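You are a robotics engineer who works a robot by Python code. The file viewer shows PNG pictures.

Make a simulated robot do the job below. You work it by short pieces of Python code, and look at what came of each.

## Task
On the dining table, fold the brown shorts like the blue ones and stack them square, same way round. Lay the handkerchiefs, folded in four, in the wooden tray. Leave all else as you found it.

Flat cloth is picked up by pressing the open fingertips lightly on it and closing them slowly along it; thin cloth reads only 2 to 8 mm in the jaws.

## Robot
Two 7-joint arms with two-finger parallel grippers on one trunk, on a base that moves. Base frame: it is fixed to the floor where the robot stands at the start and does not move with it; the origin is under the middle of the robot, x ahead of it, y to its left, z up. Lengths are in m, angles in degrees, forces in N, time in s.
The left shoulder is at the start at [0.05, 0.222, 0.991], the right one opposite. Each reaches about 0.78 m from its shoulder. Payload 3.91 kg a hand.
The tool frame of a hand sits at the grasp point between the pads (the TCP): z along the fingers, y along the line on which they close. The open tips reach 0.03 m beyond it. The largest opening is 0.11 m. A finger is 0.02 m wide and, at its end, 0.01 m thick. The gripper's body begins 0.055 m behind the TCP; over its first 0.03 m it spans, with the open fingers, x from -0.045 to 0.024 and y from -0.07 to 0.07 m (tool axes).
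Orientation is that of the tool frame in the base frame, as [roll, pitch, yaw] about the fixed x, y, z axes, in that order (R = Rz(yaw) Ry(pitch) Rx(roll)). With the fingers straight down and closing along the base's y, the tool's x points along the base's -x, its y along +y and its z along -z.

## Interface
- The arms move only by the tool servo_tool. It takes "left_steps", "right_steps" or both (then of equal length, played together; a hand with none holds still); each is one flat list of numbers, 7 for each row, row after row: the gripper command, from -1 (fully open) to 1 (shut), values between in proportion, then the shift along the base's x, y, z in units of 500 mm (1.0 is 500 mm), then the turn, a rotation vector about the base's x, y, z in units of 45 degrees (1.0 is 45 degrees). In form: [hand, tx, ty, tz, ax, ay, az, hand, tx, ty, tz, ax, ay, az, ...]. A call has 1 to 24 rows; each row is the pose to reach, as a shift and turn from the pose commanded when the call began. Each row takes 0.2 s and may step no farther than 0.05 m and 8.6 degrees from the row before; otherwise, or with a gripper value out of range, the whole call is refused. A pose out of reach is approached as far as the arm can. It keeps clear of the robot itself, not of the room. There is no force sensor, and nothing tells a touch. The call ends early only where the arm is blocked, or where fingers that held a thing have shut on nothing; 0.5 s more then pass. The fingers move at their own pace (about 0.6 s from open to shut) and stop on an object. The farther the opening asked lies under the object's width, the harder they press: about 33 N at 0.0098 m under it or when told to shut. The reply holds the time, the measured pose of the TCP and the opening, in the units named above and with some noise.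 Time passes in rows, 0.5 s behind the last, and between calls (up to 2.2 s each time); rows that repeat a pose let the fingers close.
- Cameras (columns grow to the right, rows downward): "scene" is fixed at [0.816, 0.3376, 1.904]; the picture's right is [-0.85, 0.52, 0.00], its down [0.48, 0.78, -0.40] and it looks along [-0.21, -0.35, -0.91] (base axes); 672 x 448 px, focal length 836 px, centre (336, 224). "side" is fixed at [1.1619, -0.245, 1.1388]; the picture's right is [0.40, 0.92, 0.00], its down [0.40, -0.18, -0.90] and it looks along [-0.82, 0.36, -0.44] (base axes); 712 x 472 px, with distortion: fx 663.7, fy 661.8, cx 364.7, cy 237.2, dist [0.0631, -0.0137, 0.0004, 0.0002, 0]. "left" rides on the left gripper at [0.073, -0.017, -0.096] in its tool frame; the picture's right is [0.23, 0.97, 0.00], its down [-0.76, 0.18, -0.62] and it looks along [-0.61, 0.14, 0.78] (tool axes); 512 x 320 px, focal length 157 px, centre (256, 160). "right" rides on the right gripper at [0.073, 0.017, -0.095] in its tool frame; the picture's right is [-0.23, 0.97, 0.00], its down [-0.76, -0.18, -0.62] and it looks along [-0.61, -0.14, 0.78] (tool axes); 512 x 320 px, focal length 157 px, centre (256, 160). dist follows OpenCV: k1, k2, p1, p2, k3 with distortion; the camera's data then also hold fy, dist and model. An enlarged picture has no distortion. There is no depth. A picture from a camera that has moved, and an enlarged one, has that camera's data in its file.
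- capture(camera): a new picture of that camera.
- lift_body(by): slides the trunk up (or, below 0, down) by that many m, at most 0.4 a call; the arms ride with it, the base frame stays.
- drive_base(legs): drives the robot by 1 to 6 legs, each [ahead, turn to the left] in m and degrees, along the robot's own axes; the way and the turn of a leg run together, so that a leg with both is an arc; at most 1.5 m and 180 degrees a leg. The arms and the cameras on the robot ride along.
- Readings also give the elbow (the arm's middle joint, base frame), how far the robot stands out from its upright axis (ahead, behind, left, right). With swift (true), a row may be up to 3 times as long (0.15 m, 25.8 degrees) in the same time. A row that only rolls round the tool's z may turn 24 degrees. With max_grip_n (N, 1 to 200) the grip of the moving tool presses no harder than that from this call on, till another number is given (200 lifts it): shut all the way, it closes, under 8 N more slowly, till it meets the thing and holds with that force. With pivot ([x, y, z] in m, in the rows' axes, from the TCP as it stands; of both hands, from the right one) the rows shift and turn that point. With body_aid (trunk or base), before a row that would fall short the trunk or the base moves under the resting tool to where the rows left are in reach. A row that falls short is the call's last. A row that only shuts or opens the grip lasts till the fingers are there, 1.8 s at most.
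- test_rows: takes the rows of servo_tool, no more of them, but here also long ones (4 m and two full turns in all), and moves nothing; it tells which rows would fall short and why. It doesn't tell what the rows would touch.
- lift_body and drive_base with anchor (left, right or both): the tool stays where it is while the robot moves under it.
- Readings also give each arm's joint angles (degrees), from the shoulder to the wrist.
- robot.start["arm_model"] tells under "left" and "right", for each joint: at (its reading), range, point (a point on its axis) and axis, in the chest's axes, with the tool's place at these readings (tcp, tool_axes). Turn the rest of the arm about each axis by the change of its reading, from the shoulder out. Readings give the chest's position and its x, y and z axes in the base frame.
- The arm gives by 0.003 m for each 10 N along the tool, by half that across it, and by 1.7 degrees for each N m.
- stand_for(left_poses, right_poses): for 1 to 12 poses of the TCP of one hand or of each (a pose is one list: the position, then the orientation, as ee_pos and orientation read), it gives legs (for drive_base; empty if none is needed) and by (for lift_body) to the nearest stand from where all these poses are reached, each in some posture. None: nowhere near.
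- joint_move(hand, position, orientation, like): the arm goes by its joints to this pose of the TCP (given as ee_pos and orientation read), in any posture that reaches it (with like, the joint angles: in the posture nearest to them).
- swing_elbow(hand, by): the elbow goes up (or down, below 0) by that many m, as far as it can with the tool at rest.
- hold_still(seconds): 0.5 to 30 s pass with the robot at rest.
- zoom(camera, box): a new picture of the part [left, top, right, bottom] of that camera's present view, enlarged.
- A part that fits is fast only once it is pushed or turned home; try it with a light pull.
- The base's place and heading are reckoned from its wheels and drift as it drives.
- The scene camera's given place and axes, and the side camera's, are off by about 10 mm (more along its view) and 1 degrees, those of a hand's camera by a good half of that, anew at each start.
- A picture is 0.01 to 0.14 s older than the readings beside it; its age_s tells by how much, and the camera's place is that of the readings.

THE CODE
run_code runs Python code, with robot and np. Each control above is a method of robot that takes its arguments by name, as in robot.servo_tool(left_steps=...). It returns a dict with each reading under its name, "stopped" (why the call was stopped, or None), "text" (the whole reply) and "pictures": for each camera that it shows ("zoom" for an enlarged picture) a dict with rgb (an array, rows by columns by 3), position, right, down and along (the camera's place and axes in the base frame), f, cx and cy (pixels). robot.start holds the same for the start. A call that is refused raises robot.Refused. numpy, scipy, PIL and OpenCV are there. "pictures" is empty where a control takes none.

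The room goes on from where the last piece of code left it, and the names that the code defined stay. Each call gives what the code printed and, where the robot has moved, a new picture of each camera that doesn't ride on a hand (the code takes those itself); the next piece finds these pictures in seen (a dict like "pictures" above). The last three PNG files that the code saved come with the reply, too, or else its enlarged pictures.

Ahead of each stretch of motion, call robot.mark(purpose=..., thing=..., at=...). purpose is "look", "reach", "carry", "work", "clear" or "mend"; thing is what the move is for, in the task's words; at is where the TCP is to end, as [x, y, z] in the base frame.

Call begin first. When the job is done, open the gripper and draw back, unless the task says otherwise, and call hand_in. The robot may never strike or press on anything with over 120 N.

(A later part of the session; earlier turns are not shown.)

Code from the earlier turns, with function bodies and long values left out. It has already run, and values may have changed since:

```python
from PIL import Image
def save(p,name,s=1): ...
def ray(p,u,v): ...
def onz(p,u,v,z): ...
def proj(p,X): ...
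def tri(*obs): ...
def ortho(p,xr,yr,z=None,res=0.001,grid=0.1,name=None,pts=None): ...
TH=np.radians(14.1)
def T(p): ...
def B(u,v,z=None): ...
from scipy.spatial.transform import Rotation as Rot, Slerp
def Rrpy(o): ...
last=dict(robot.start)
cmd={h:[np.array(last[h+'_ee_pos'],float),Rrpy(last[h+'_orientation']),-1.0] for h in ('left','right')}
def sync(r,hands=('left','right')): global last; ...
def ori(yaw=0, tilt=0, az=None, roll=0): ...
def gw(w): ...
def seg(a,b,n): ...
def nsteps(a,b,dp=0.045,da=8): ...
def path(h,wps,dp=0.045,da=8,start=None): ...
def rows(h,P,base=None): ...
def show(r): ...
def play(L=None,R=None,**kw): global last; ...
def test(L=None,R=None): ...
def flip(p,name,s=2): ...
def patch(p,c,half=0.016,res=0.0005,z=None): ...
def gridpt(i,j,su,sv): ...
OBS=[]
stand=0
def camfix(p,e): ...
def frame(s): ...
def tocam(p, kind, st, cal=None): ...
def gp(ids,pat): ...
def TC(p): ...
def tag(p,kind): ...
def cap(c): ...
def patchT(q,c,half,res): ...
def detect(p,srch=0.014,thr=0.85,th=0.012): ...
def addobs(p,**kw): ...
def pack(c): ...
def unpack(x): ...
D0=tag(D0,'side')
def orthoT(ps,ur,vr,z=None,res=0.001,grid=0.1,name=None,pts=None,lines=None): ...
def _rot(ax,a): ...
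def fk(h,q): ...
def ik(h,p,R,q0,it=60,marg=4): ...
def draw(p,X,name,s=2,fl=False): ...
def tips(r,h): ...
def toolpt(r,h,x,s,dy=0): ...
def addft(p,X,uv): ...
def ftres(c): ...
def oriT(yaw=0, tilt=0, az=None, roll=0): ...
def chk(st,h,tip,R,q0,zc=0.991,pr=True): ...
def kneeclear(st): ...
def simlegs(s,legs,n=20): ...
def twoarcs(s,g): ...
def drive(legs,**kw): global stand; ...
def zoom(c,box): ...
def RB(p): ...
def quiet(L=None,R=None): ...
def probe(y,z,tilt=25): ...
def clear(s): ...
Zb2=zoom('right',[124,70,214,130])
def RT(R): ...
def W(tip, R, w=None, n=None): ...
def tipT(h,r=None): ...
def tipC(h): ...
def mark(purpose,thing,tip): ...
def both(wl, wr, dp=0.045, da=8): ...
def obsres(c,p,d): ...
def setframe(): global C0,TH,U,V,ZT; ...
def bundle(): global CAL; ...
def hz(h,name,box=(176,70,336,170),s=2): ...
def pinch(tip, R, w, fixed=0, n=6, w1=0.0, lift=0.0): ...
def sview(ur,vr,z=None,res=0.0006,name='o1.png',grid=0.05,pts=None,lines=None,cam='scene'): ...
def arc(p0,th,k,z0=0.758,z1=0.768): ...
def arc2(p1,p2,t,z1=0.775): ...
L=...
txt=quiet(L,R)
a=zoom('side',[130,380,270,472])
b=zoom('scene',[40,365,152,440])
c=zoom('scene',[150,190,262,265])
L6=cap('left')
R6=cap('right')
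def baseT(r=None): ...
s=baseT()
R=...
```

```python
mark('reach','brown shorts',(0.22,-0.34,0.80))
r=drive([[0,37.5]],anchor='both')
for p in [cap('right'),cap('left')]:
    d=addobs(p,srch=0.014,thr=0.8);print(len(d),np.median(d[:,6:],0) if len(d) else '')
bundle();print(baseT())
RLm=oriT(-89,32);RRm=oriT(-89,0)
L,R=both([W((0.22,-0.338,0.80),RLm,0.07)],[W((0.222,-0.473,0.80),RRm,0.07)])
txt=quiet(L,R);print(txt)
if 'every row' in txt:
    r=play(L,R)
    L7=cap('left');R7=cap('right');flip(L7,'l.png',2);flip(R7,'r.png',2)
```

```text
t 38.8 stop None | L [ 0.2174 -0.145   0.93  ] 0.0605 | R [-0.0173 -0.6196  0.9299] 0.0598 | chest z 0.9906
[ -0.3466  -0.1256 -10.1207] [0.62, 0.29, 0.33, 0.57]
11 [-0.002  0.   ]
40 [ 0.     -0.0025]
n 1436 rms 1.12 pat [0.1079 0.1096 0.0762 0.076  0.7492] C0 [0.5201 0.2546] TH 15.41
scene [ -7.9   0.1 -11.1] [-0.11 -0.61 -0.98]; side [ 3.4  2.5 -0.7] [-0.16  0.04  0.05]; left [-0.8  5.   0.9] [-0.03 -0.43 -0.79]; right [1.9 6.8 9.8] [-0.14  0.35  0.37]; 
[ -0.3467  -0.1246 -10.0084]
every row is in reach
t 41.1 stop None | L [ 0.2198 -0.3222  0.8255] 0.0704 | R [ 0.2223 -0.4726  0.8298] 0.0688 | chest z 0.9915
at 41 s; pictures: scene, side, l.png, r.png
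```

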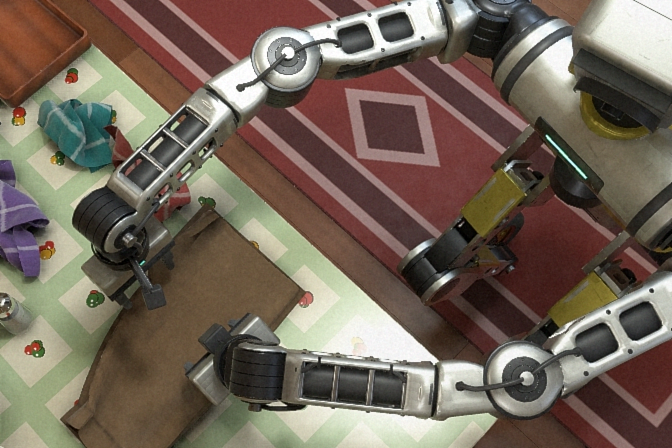

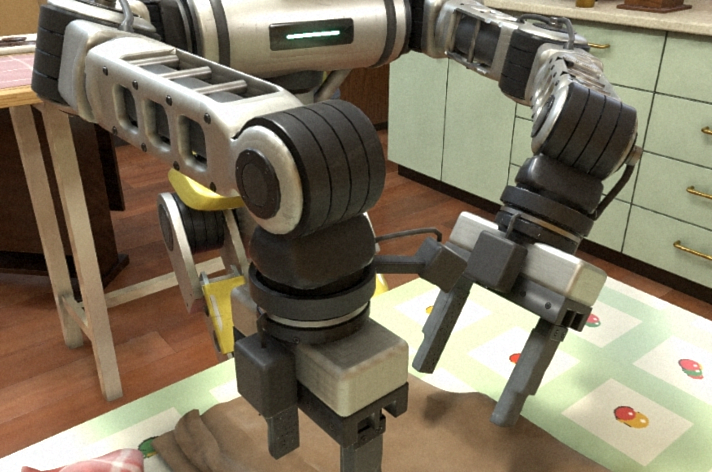

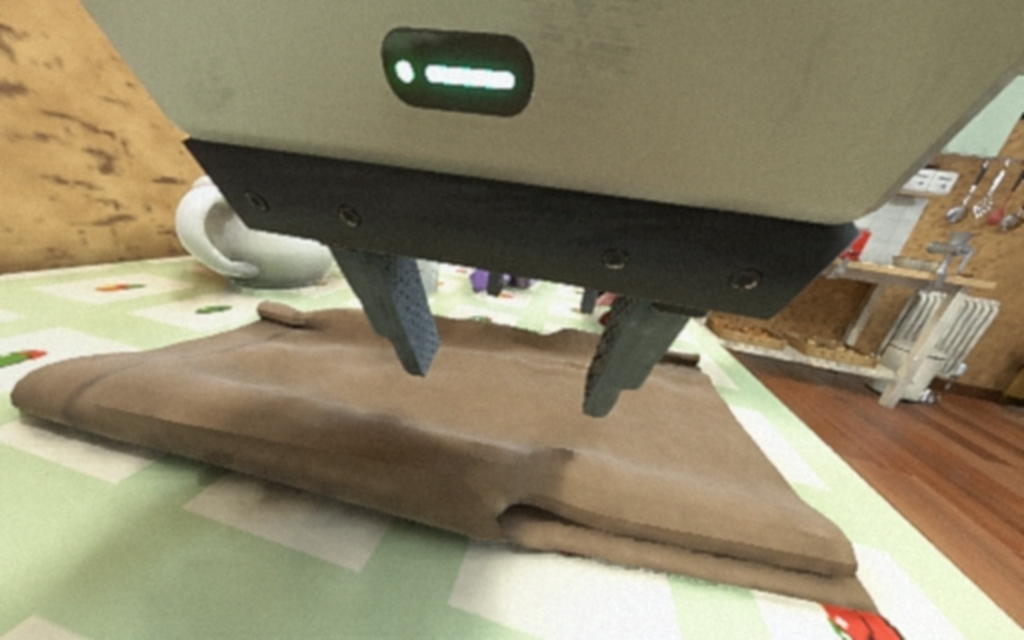

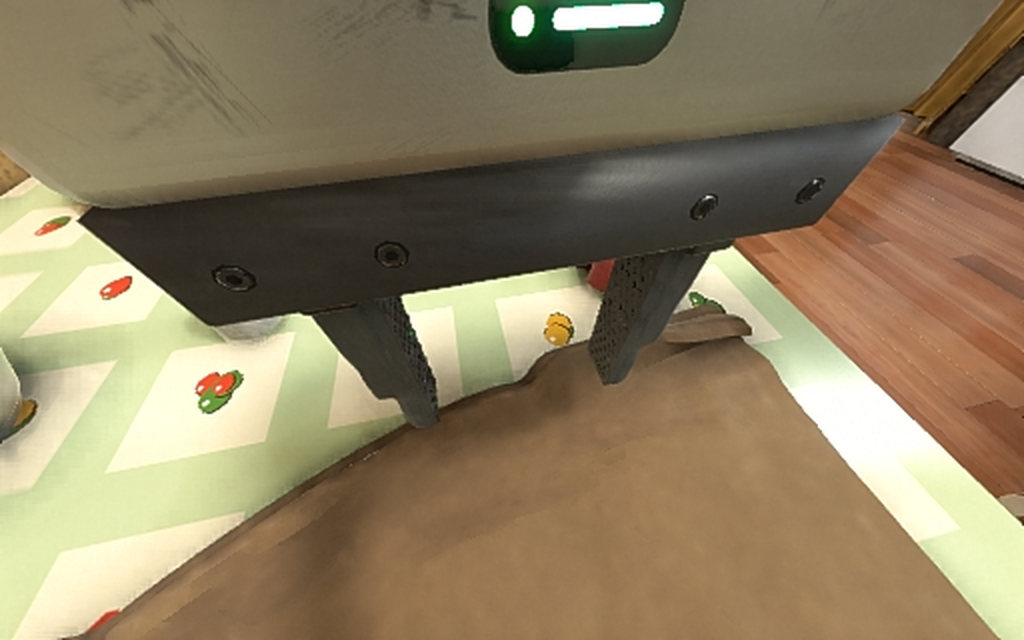

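```python
tl=(0.22,-0.338,0.7585);tr=(0.222,-0.468,0.753)
mark('reach','brown shorts',tl)
L,R=both([W(np.add(tl,[0,0,0.012]),RLm,0.07,3),W(tl,RLm,0.07,2)],[W(np.add(tr,[0,0,0.012]),RRm,0.07,3),W(tr,RRm,0.07,2)])
r=play(L,R)
def give():
    for h in('left','right'):print(h,tipT(h),(tipT(h)-tipC(h))*1000,np.degrees((Rrpy(last[h+'_orientation'])*cmd[h][1].inv()).as_rotvec()).round(2))
give()
```

```text
t 42.6 stop None | L [ 0.2197 -0.3219  0.7854] 0.0704 | R [ 0.2221 -0.4681  0.7852] 0.0686 | chest z 0.9917
left [ 0.22   -0.3378  0.76  ] [-0.0315  0.236   1.4586] [-0.02  0.08  0.14]
right [ 0.2221 -0.4681  0.7552] [ 0.0806 -0.1259  2.2001] [-0.12  0.07 -0.01]
at 43 s; pictures: scene, side
```

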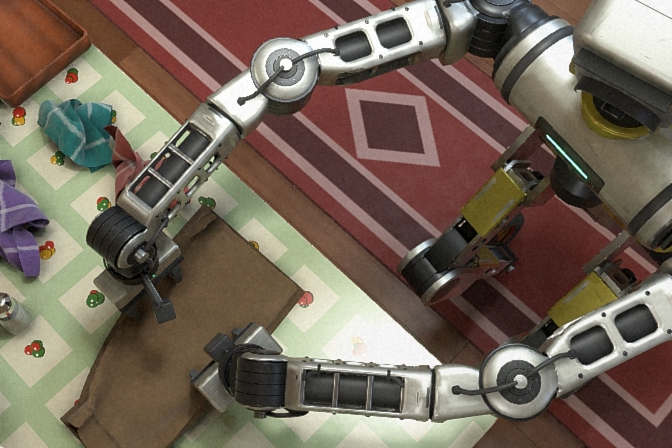

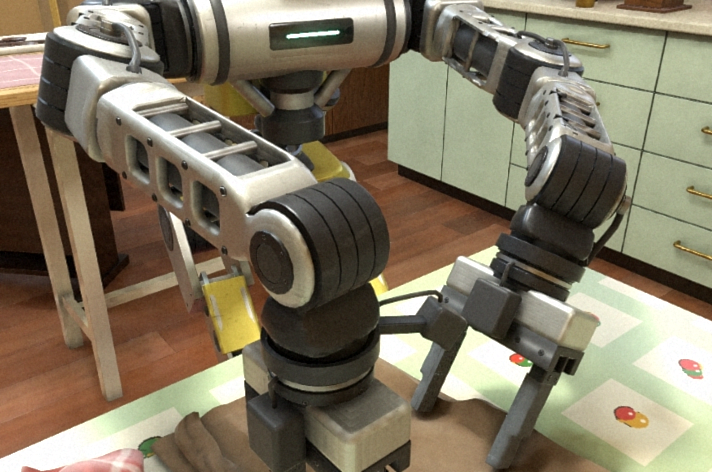

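```python
mark('work','brown shorts',tl)
L=path('left',pinch(np.add(tl,[0,0,-0.0005]),RLm,0.07,0,8));R=path('right',pinch(tr,RRm,0.07,0,8))
r=play(L+[L[-1]],R+[R[-1]]);give()
hz('left','l.png',(156,50,356,175));hz('right','r.png',(156,50,356,175));
sview((0.02,0.48),(-0.6,-0.2));
```

```text
t 46.5 stop None | L [ 0.2193 -0.3223  0.7853] 0.0086 | R [ 0.2225 -0.4668  0.7864] 0.0082 | chest z 0.9915
left [ 0.2197 -0.3384  0.76  ] [-0.3443 -0.3855  1.9983] [-0.46 -0.22  0.24]
right [ 0.2226 -0.4669  0.7564] [0.5831 1.1302 3.4002] [-0.04 -0.22  0.09]
at 47 s; pictures: scene, side, l.png, r.png, o1.png
```

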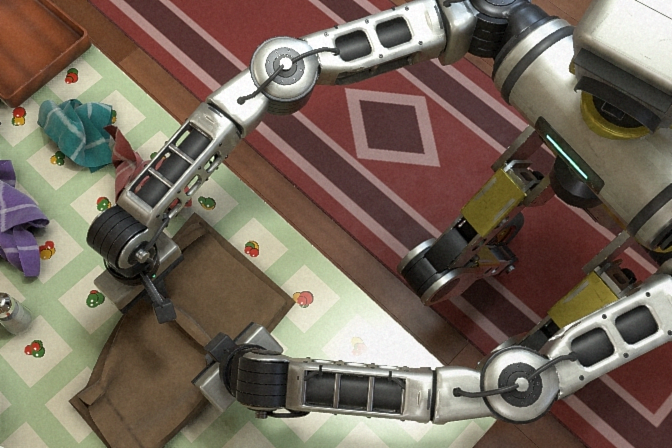

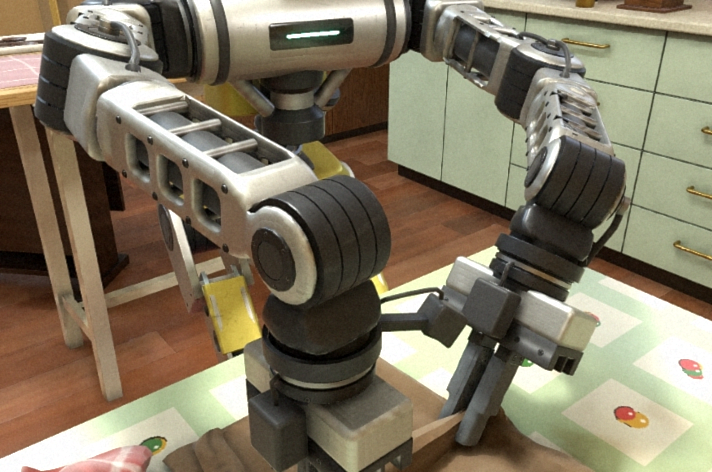

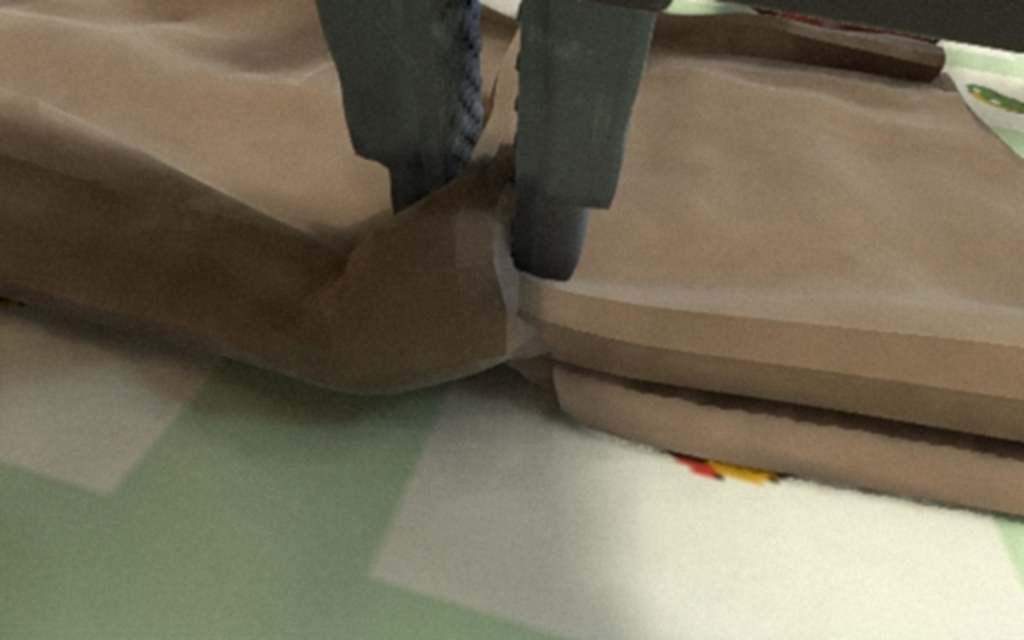

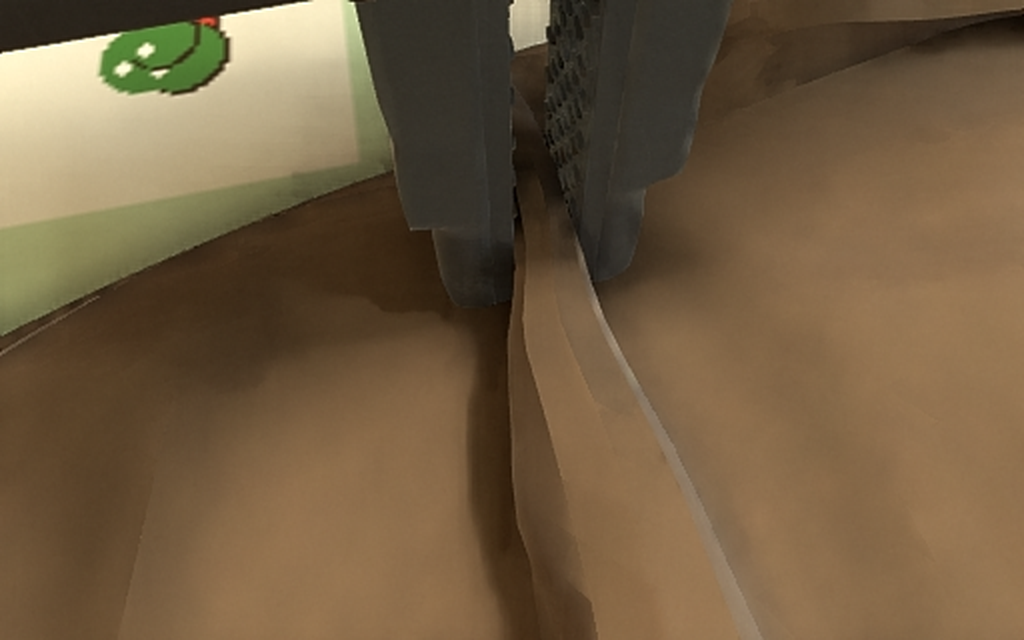

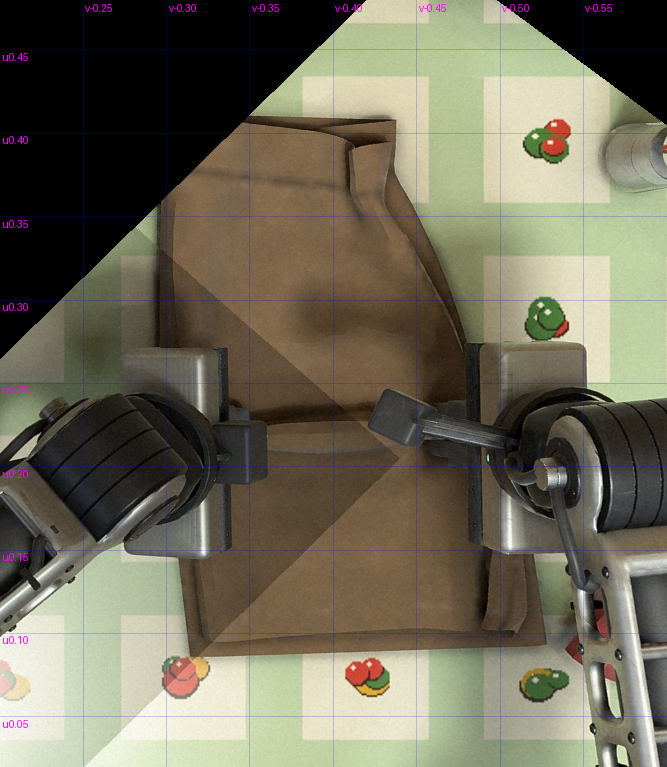

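```python
def fwd(R,t): return Rot.from_euler('y',-t,degrees=True)*R    # swing the fingertips toward +u
mark('carry','brown shorts',(0.19,-0.338,1.04))
L,R=both([W((0.22,-0.338,0.80),RLm,0,3),W((0.215,-0.338,0.93),fwd(oriT(-89,28),10),0,6),W((0.19,-0.338,1.04),fwd(oriT(-89,26),22),0,5)],
         [W((0.222,-0.468,0.797),RRm,0,3),W((0.217,-0.469,0.927),fwd(RRm,10),0,6),W((0.192,-0.469,1.037),fwd(RRm,22),0,5)],dp=0.022)
txt=quiet(L,R);print(txt,len(L))
if 'every row' in txt:
    r=play(L,R)
    flip(cap('left'),'l.png',2);flip(cap('right'),'r.png',2)
```

```text
every row is in reach 14
t 49.8 stop None | L [ 0.1793 -0.3251  1.0646] 0.0066 | R [ 0.1813 -0.4691  1.0645] 0.0077 | chest z 0.9904
at 50 s; pictures: scene, side, l.png, r.png
```

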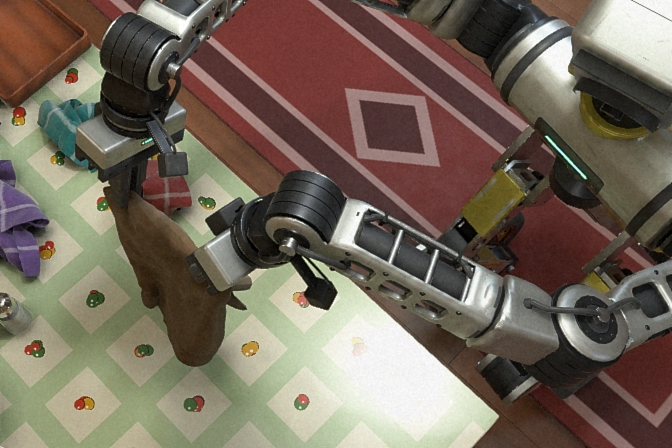

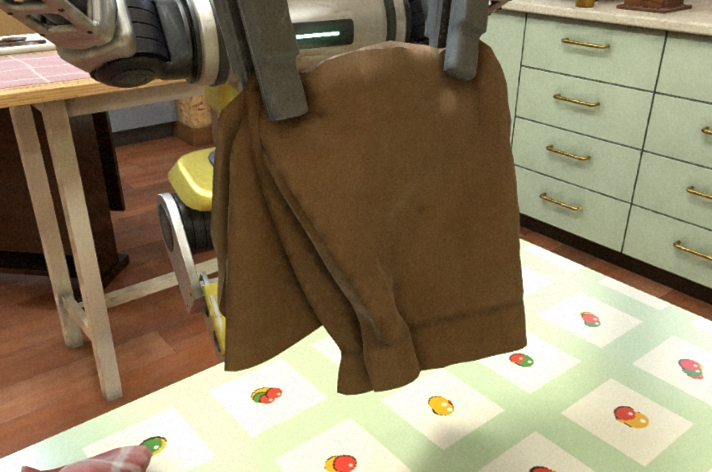

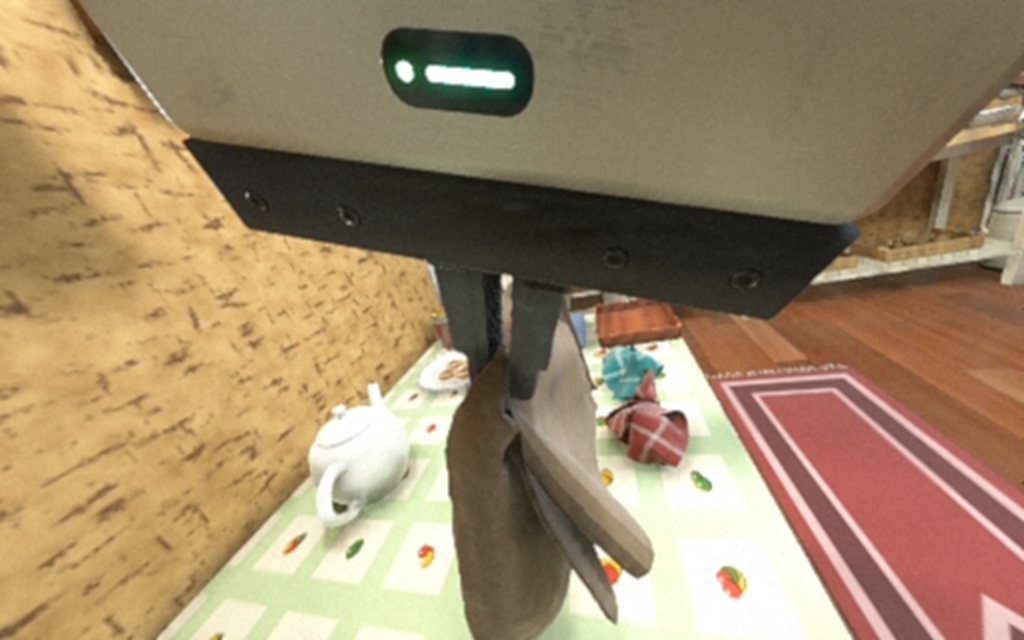

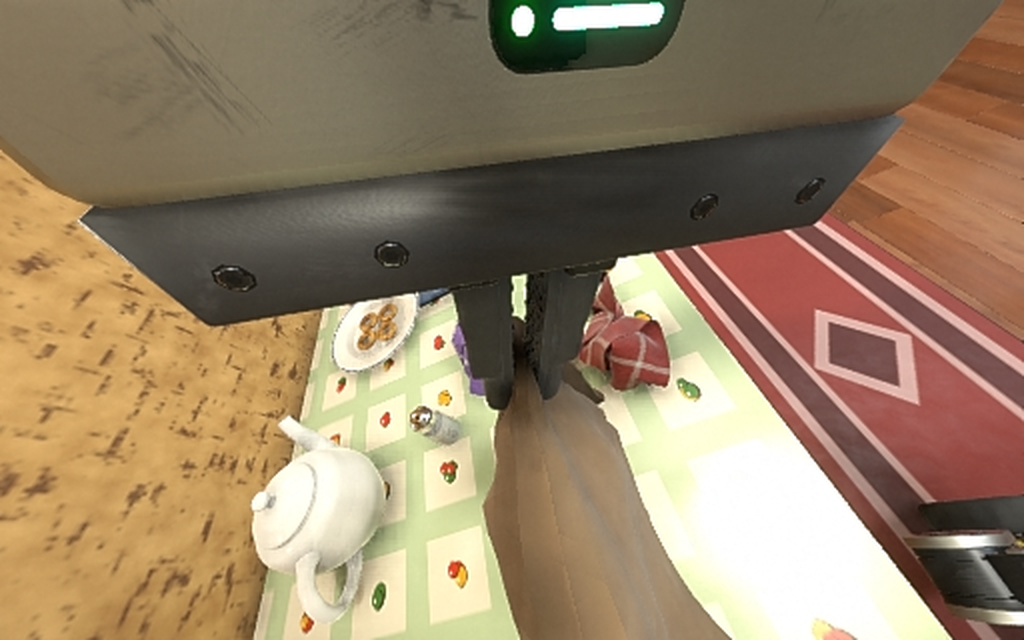

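```python
s=baseT()
legs=[[0,-100],[0.34,18],[0.28,10],[0.09,74]]
tr_=simlegs(s,legs);print(tr_[::10].round(3));print([round(clear(x),3) for x in tr_[::5]])
st=tuple(tr_[-1])
q=np.array(last['left_joint angles'])
for tip,R in[((0.41,-0.888,0.97),fwd(oriT(-88,24),50)),((0.245,-0.895,0.80),fwd(oriT(-88,24),45))]: q,e,W_=chk(st,'left',tip,R,q)
q=np.array(last['right_joint angles'])
for tip,R in[((0.416,-1.02,0.97),fwd(oriT(-88,0),50)),((0.25,-1.025,0.80),fwd(oriT(-88,0),45))]: q,e,W_=chk(st,'right',tip,R,q)
D8=cap('side');S8=cap('scene')
print(tri((TC(D8),526,347),(TC(S8),212,362)))
for e in [(3,105),(180,83),(352,57)]:print([onz(TC(D0),*e,z).round(2) for z in(0.8,0.85,0.9)])
print(onz(TC(D0),112,398,0))
```

```text
[[  -0.346   -0.125  -10.008]
 [  -0.346   -0.125  -60.008]
 [  -0.346   -0.125 -110.008]
 [  -0.392   -0.288 -101.008]
 [  -0.411   -0.457  -92.008]
 [  -0.41    -0.597  -87.008]
 [  -0.396   -0.736  -82.008]
 [  -0.377   -0.776  -45.008]
 [  -0.337   -0.796   -8.008]]
[np.float64(0.014), np.float64(0.014), np.float64(0.014), np.float64(0.014), np.float64(0.014), np.float64(0.043), np.float64(0.047), np.float64(0.034), np.float64(0.035), np.float64(0.047), np.float64(0.067), np.float64(0.058), np.float64(0.06), np.float64(0.059), np.float64(0.053), np.float64(0.041), np.float64(0.022)]
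left [ 0.41  -0.888  0.97 ] err 0.0002 [101.   5. -90.  40.  81. -46. -51.] elbow [ 0.03 -0.62  1.05] wrist [ 0.25 -0.8   1.1 ] ext 0.564
left [ 0.245 -0.895  0.8  ] err 0.0000 [  93.   22. -104.   95.   43.  -51.    6.] elbow [ 0.04 -0.53  1.  ] wrist [ 0.1  -0.81  0.94] ext 0.424
right [ 0.416 -1.02   0.97 ] err 0.0001 [ 105.    5. -103.   27.  -87.   50.  -74.] elbow [-0.03 -1.07  1.06] wrist [ 0.25 -1.02  1.11] ext 0.578
right [ 0.25  -1.025  0.8  ] err 0.0001 [ 108.   35. -122.   98. -125.   45.  -16.] elbow [-0.1  -1.21  1.06] wrist [ 0.09 -1.03  0.96] ext 0.414
(array([ 0.2455, -0.305 ,  0.8475]), [0.007612810230448854, 0.007612810230448823])
[array([-0.9 , -0.39,  0.8 ]), array([-0.69, -0.43,  0.85]), array([-0.49, -0.47,  0.9 ])]
[array([-0.87, -0.05,  0.8 ]), array([-0.67, -0.14,  0.85]), array([-0.47, -0.23,  0.9 ])]
[array([-0.86,  0.41,  0.8 ]), array([-0.66,  0.25,  0.85]), array([-0.46,  0.09,  0.9 ])]
[-0.9799 -0.2941  0.    ]
at 52 s; pictures: none, as the robot has not moved
```

```python
mark('carry','brown shorts',(0.245,-0.895,0.80))
legs=[[0,-100],[0.34,18],[0.28,10],[0.08,74]]
r=drive(legs);print(r['text'])
L9=cap('left');R9=cap('right');flip(L9,'l.png',2);flip(R9,'r.png',2)
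orthoT([R9],(-0.1,0.75),(-1.2,-0.4),res=0.001,name='o1.png');
```

```text
t 63.9 stop None | L [ 0.2162 -0.965   1.0647] 0.0062 | R [ 0.2257 -1.1088  1.0646] 0.0074 | chest z 0.9905
[-0.3211 -0.796  -6.5084] [0.61, 0.29, 0.29, 0.44]
time: 63.9
left_ee_pos: [0.9849, -0.6182, 1.0647]
left_orientation: [155.7, 24.4, 99.4]
left_width: 0.0062
left_joint angles: [114.9, -3.9, -81.9, 49.8, 96.6, -77.6, -26.5]
left_elbow: [0.707, -0.369, 1.117]
right_ee_pos: [1.0323, -0.7543, 1.0646]
right_orientation: [158.0, 0.1, 109.8]
right_width: 0.0074
right_joint angles: [124.9, 33.8, -102.6, 61.3, -74.4, 89.1, -73.9]
right_elbow: [0.74, -0.925, 1.1351]
trunk travel left (down, up): [-0.232, 0.25]
robot x, y, heading: [0.4215, -0.5982, 8.9]
stands out: [0.61, 0.29, 0.29, 0.44]
chest position: [0.422, -0.5981, 0.9905]
chest axes: [[0.988, 0.1544, -0.0001], [-0.1544, 0.988, 0.0001], [0.0002, 0.0, 1.0]]
at 64 s; pictures: scene, side, l.png, r.png, o1.png
```

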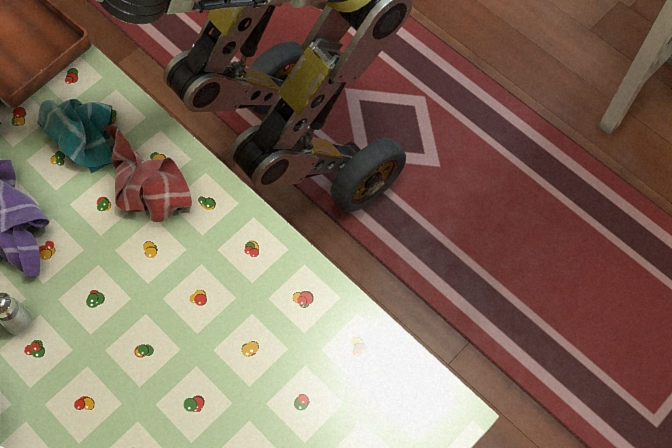

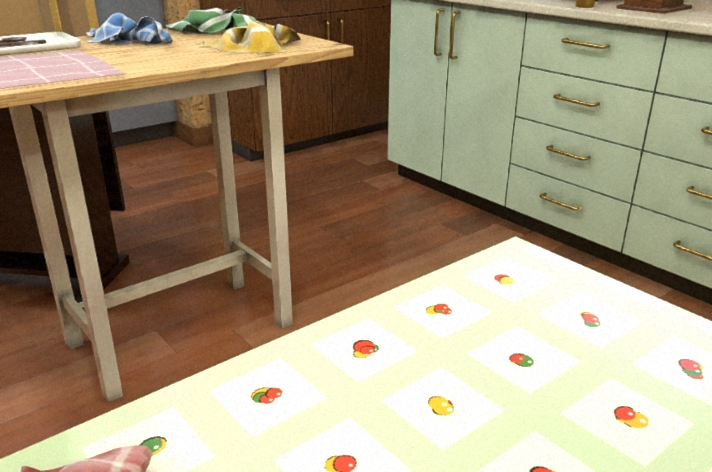

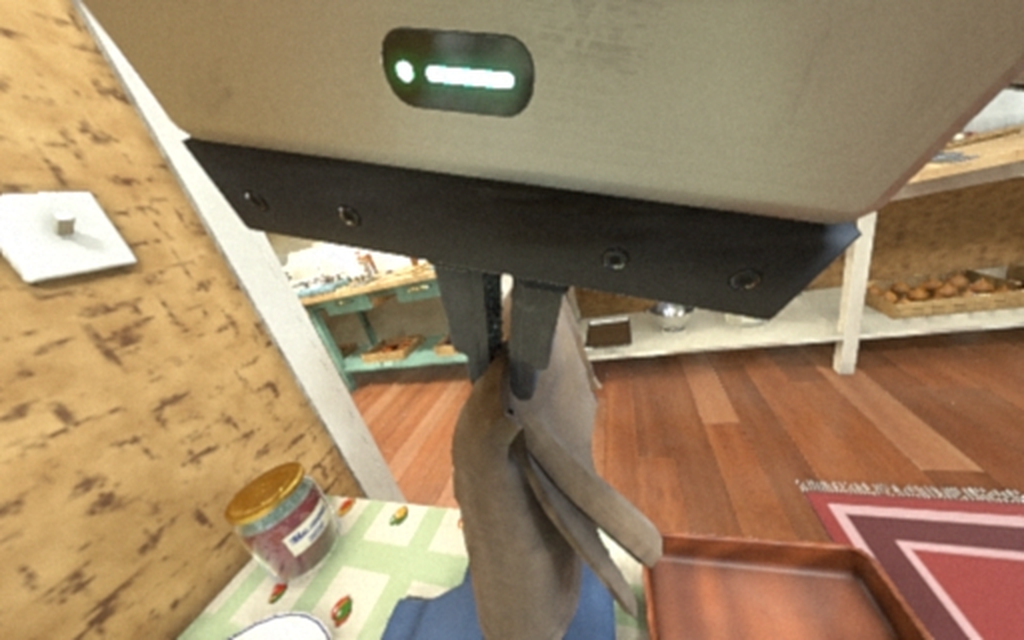

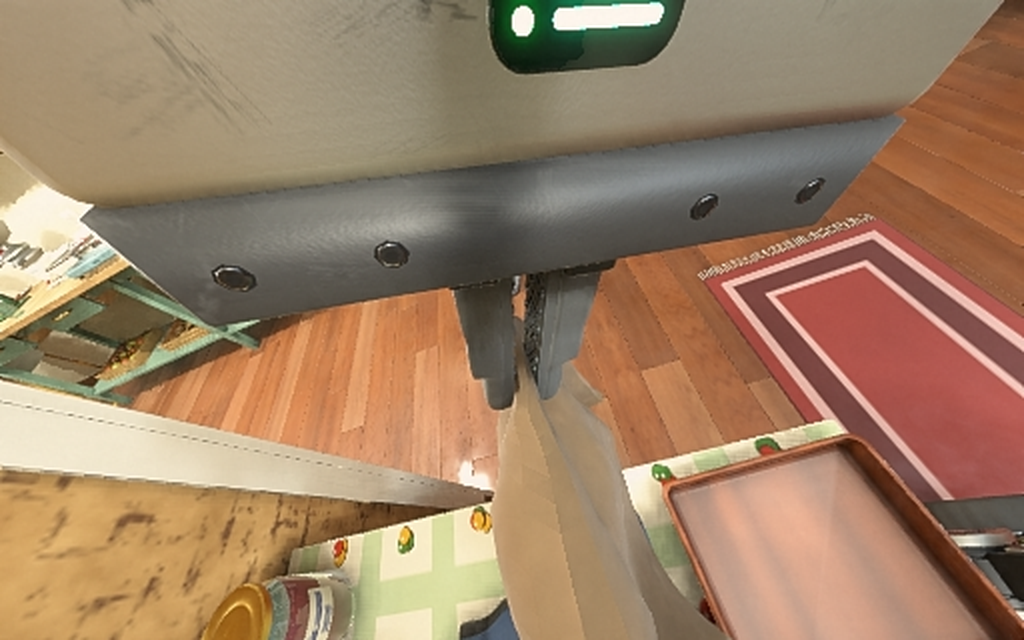

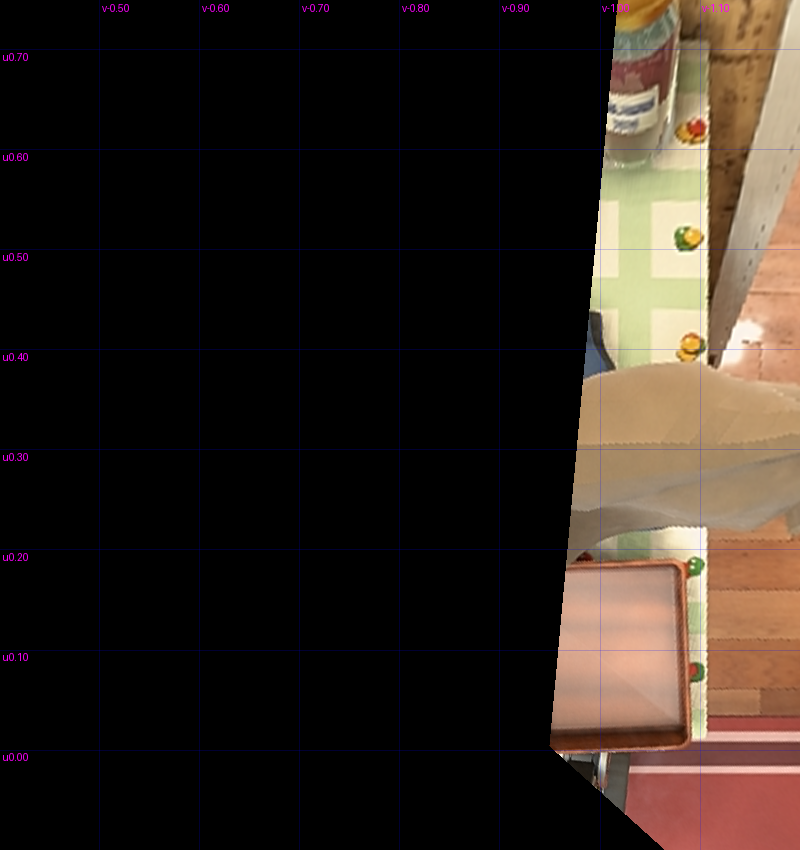

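```python
Z9=[zoom('right',[270,0,420,94]),zoom('right',[80,10,230,104]),zoom('left',[270,0,420,94])]
for p in [L9,R9]+Z9:
    d=addobs(p,srch=0.02,thr=0.82);print(len(d),d[:,[0,1,2,3,6,7]] if len(d) else '')
for p in [cap('scene'),zoom('scene',[0,230,320,448]),zoom('scene',[200,230,520,448]),cap('side'),zoom('side',[180,280,470,472])]: print(len(addobs(p,srch=0.006)))
bundle();print(baseT(),clear(baseT()),tipT('left'),tipT('right'))
save(zoom('side',[0,0,320,120]),'a.png',1.8)
orthoT([L9],(-0.1,0.75),(-1.2,-0.8),res=0.001,name='o1.png');
```

```text
7 [[ 4.      8.     -1.     -1.      0.006  -0.014 ]
 [ 5.      8.     -1.     -1.      0.004  -0.0145]
 [ 4.      9.     -1.      1.      0.0045 -0.012 ]
 [ 5.      9.     -1.      1.      0.0045 -0.013 ]
 [ 4.      8.      1.     -1.      0.0085 -0.015 ]
 [ 3.      9.      1.      1.      0.007  -0.0125]
 [ 4.      9.      1.      1.      0.008  -0.0135]]
5 [[ 1.      9.     -1.      1.     -0.011   0.0035]
 [ 4.      9.     -1.      1.      0.006  -0.01  ]
 [ 5.      9.     -1.      1.      0.0055 -0.0115]
 [ 3.      9.      1.      1.      0.007  -0.0105]
 [ 4.      9.      1.      1.      0.007  -0.0105]]
2 [[ 4.      9.     -1.      1.      0.0065 -0.011 ]
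 [ 4.      9.      1.      1.      0.0065 -0.011 ]]
1 [[ 1.     9.    -1.     1.    -0.011  0.007]]
5 [[ 4.      8.     -1.     -1.      0.007  -0.0135]
 [ 4.      9.     -1.      1.      0.0065 -0.013 ]
 [ 4.      8.      1.     -1.      0.007  -0.014 ]
 [ 3.      9.      1.      1.      0.006  -0.0125]
 [ 4.      9.      1.      1.      0.0065 -0.0135]]
56
41
22
34
13
n 1811 rms 1.35 pat [0.1079 0.1096 0.0761 0.076  0.7496] C0 [0.5611 0.2723] TH 13.26
scene [ -9.4   2.3 -11.1] [-0.   -0.56 -0.99]; side [ 1.4  0.8 -0.7] [-0.28  0.18  0.02]; left [-0.7  5.5  0.5] [ 0.04 -0.44 -0.81]; right [1.7 7.  9.7] [-0.16  0.37  0.36]; 
[-0.3351 -0.8153 -4.3622] 0.021857500971012966 [ 0.2197 -0.9761  1.0398] [ 0.2343 -1.1061  1.0368]
at 66 s; pictures: a.png, o1.png
```

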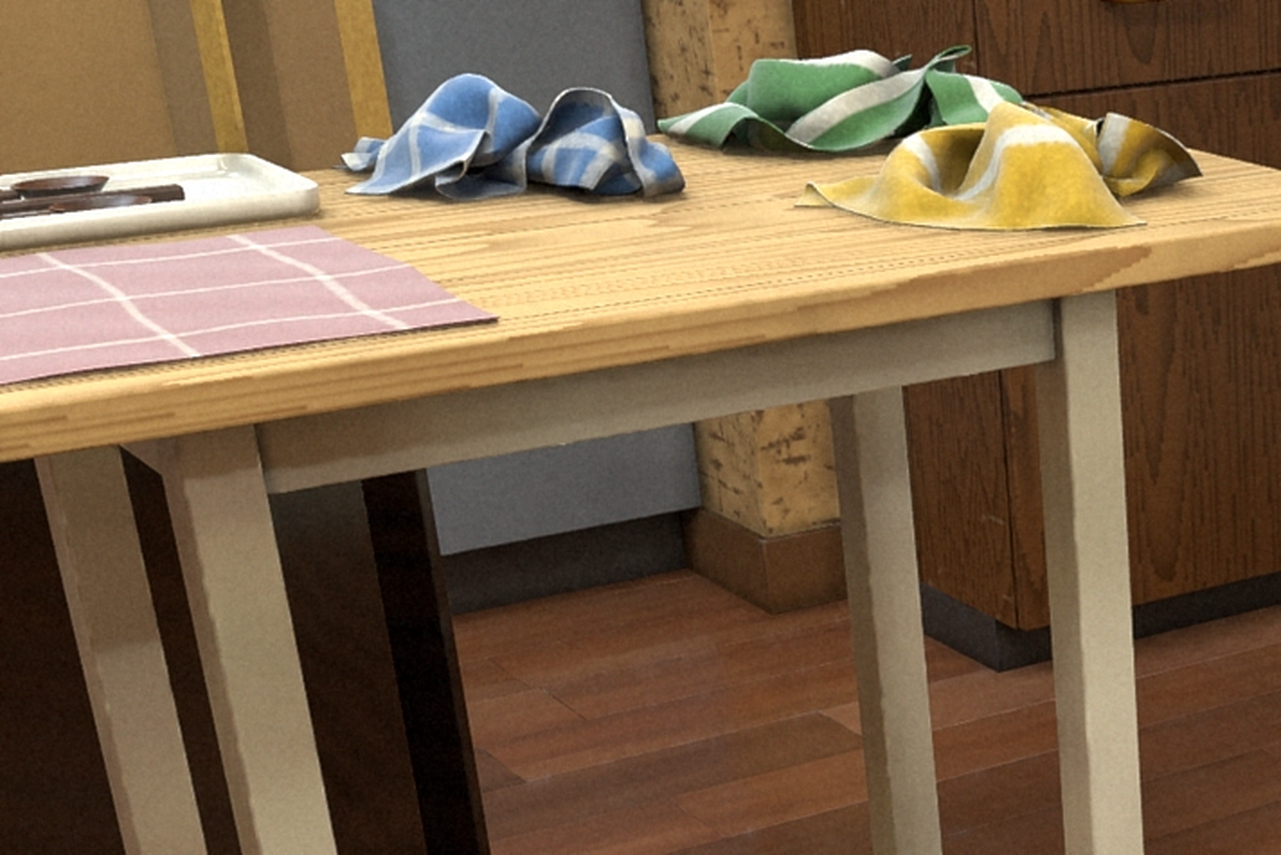

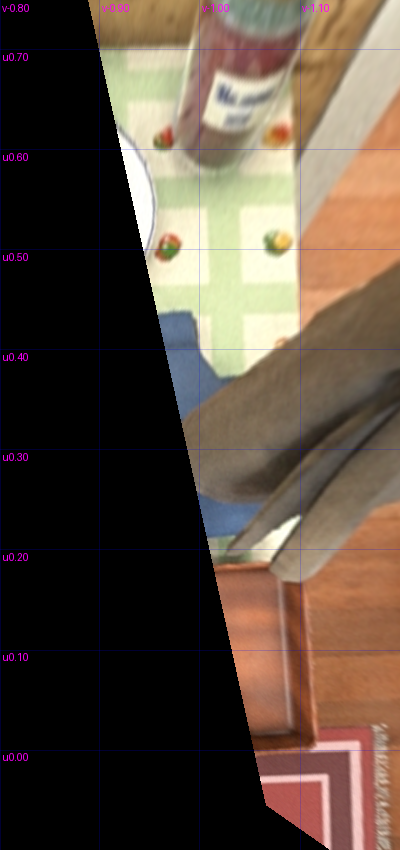

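```python
for k,(p,d) in enumerate(OBS):
    if p['stand']==stand and p['kind']=='right': OBS[k]=(p,d[d[:,0]!=1])
OBS[:]=[o for o in OBS if len(o[1])]
bundle();print(baseT())
RLc=lambda t:fwd(oriT(-88,25),t);RRc=lambda t:fwd(oriT(-88,0),t)
L,R=both([W((0.385,-0.89,1.0),RLc(48),0)],[W((0.391,-1.021,0.997),RRc(48),0)],dp=0.025)
txt=quiet(L,R);print(txt,len(L))
if 'every row' in txt:
    r=play(L,R)
    L10=cap('left');R10=cap('right');flip(L10,'l.png',2);flip(R10,'r.png',2)
    for p in [L10,R10]:
        d=addobs(p,srch=0.012,thr=0.82);print(len(d),d[:,[0,1,2,3,6,7]] if len(d) else '')
```

```text
n 1807 rms 1.04 pat [0.1079 0.1096 0.0761 0.076  0.7495] C0 [0.5342 0.249 ] TH 15.07
scene [ -9.    2.4 -10.9] [ 0.   -0.57 -0.98]; side [ 1.4  0.9 -0.7] [-0.28  0.19  0.02]; left [-0.7  5.6  0.5] [ 0.05 -0.43 -0.81]; right [1.8 7.  9.7] [-0.15  0.36  0.36]; 
[-0.3286 -0.7888 -6.1719]
every row is in reach 8
t 67.8 stop None | L [ 0.3644 -0.8773  1.0177] 0.0056 | R [ 0.3684 -1.0213  1.0176] 0.0072 | chest z 0.9902
0 
0
at 68 s; pictures: scene, side, l.png, r.png
```

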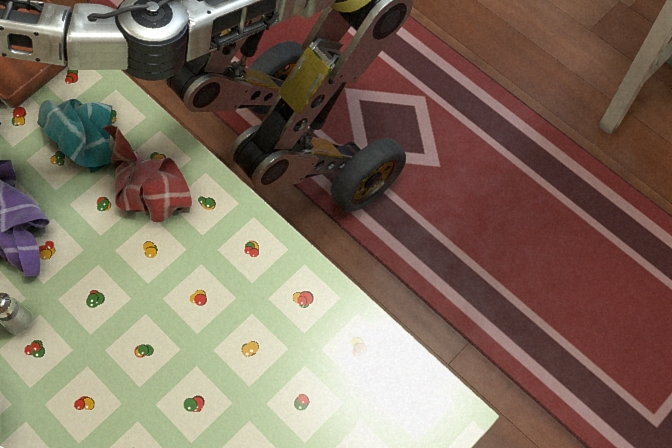

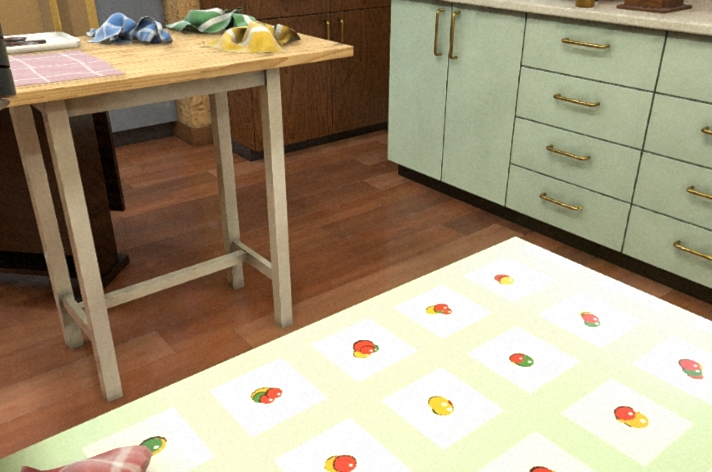

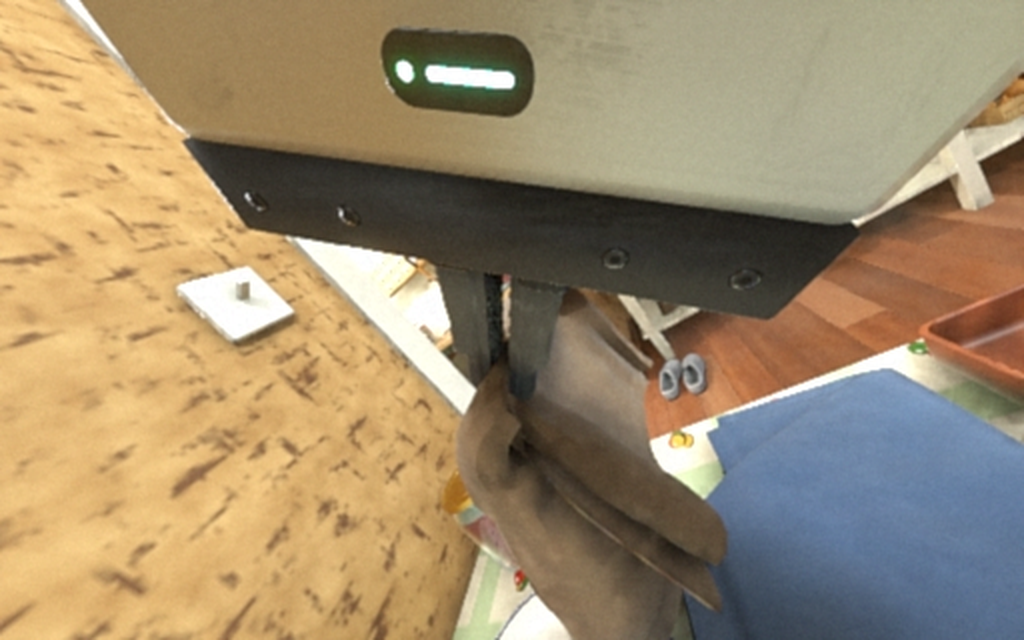

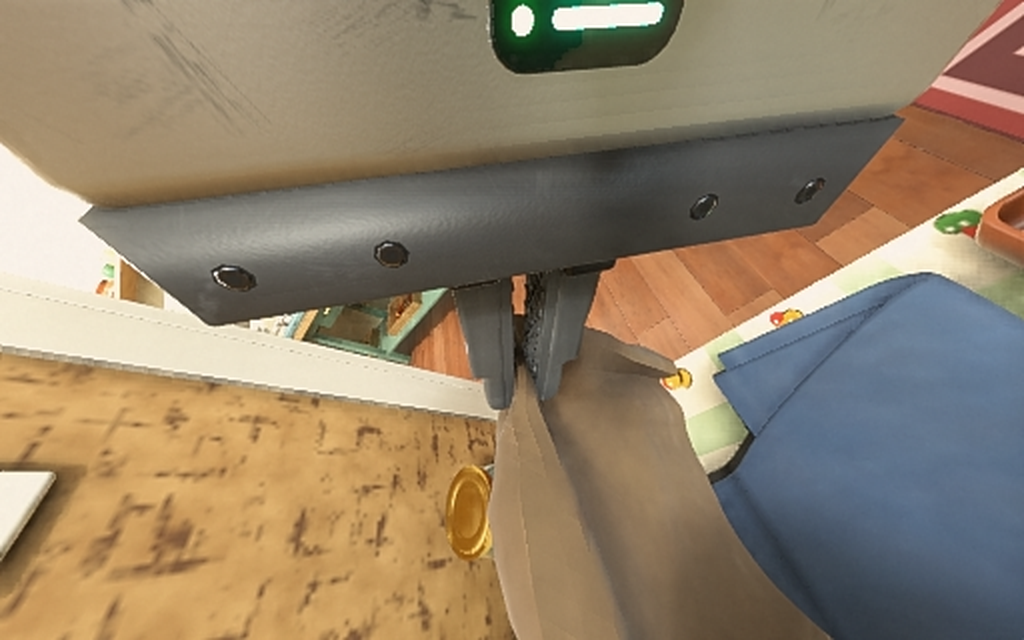

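```python
orthoT([L10],(0.1,0.55),(-1.15,-0.8),z=0.768,res=0.0006,grid=0.05,name='o1.png');
orthoT([R10],(0.1,0.55),(-1.15,-0.8),z=0.768,res=0.0006,grid=0.05,name='o2.png');
orthoT([Zb2],(0.1,0.55),(-1.15,-0.8),z=0.768,res=0.0006,grid=0.05,name='o3.png');
Image.fromarray(np.hstack([np.array(Image.open(f)) for f in('o1.png','o2.png','o3.png')])).save('a.png')
import os
for f in('o1.png','o2.png','o3.png'):os.remove(f)
qL=TC(L10)
for n,e in[('hem1',(724,555)),('hem2',(718,610)),('waist',(686,630)),('apex',(457,440))]:
    o,d=ray(qL,512-e[0]/2,320-e[1]/2)
    print(n,[ (o+d*(v-o[1])/d[1]).round(3) for v in(-0.85,-0.865,-0.88)])
```

```text
hem1 [array([ 0.342, -0.85 ,  0.922]), array([ 0.349, -0.865,  0.897]), array([ 0.356, -0.88 ,  0.873])]
hem2 [array([ 0.359, -0.85 ,  0.893]), array([ 0.369, -0.865,  0.863]), array([ 0.38 , -0.88 ,  0.833])]
waist [array([ 0.377, -0.85 ,  0.883]), array([ 0.391, -0.865,  0.85 ]), array([ 0.405, -0.88 ,  0.818])]
apex [array([ 0.392, -0.85 ,  1.005]), array([ 0.41 , -0.865,  0.997]), array([ 0.427, -0.88 ,  0.989])]
at 68 s; pictures: a.png
```

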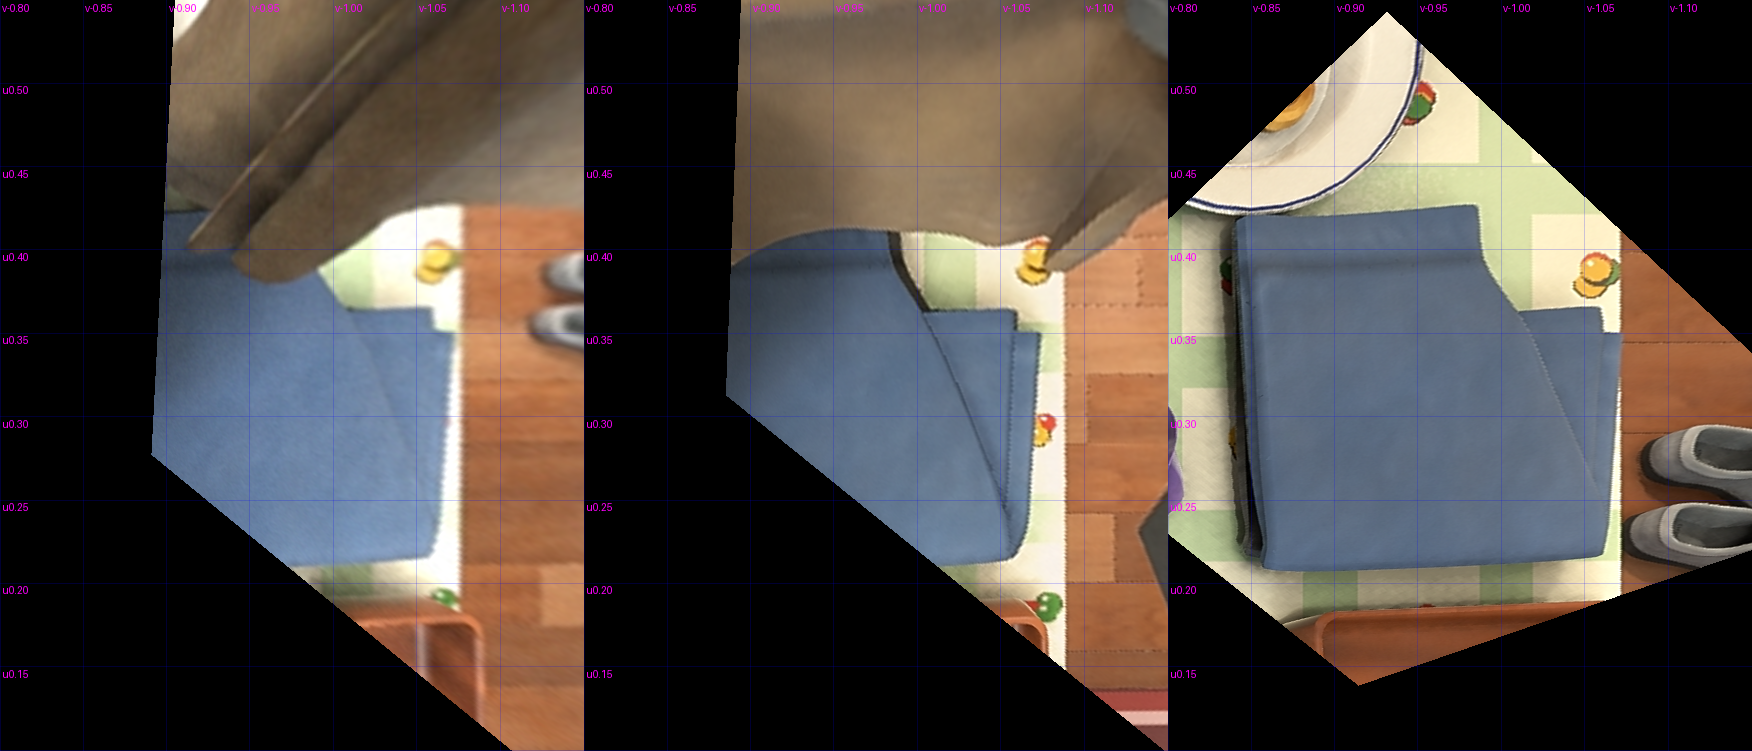

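```python
def lay(pts):
    wl=[];wr=[]
    for u,z,t,n in pts:
        v=-0.897+(u-0.24)*0.04
        wl.append(W((u,v,z),RLc(t),0,n));wr.append(W((u+0.005,v-0.131,z-0.002),RRc(t),0,n))
    return path('left',wl),path('right',wr)
L,R=lay([(0.435,0.97,63,3),(0.422,0.94,63,2),(0.40,0.912,62,2),(0.37,0.888,60,2),(0.33,0.866,57,2)])
txt=quiet(L,R);print(txt,len(L))
if 'every row' in txt:
    r=play(L,R)
    L11=cap('left');R11=cap('right');flip(L11,'l.png',2);flip(R11,'r.png',2)
```

```text
every row is in reach 11
t 72.7 stop None | L [ 0.3063 -0.8808  0.8799] 0.0056 | R [ 0.3095 -1.0241  0.8808] 0.007 | chest z 0.9902
at 73 s; pictures: scene, side, l.png, r.png
```

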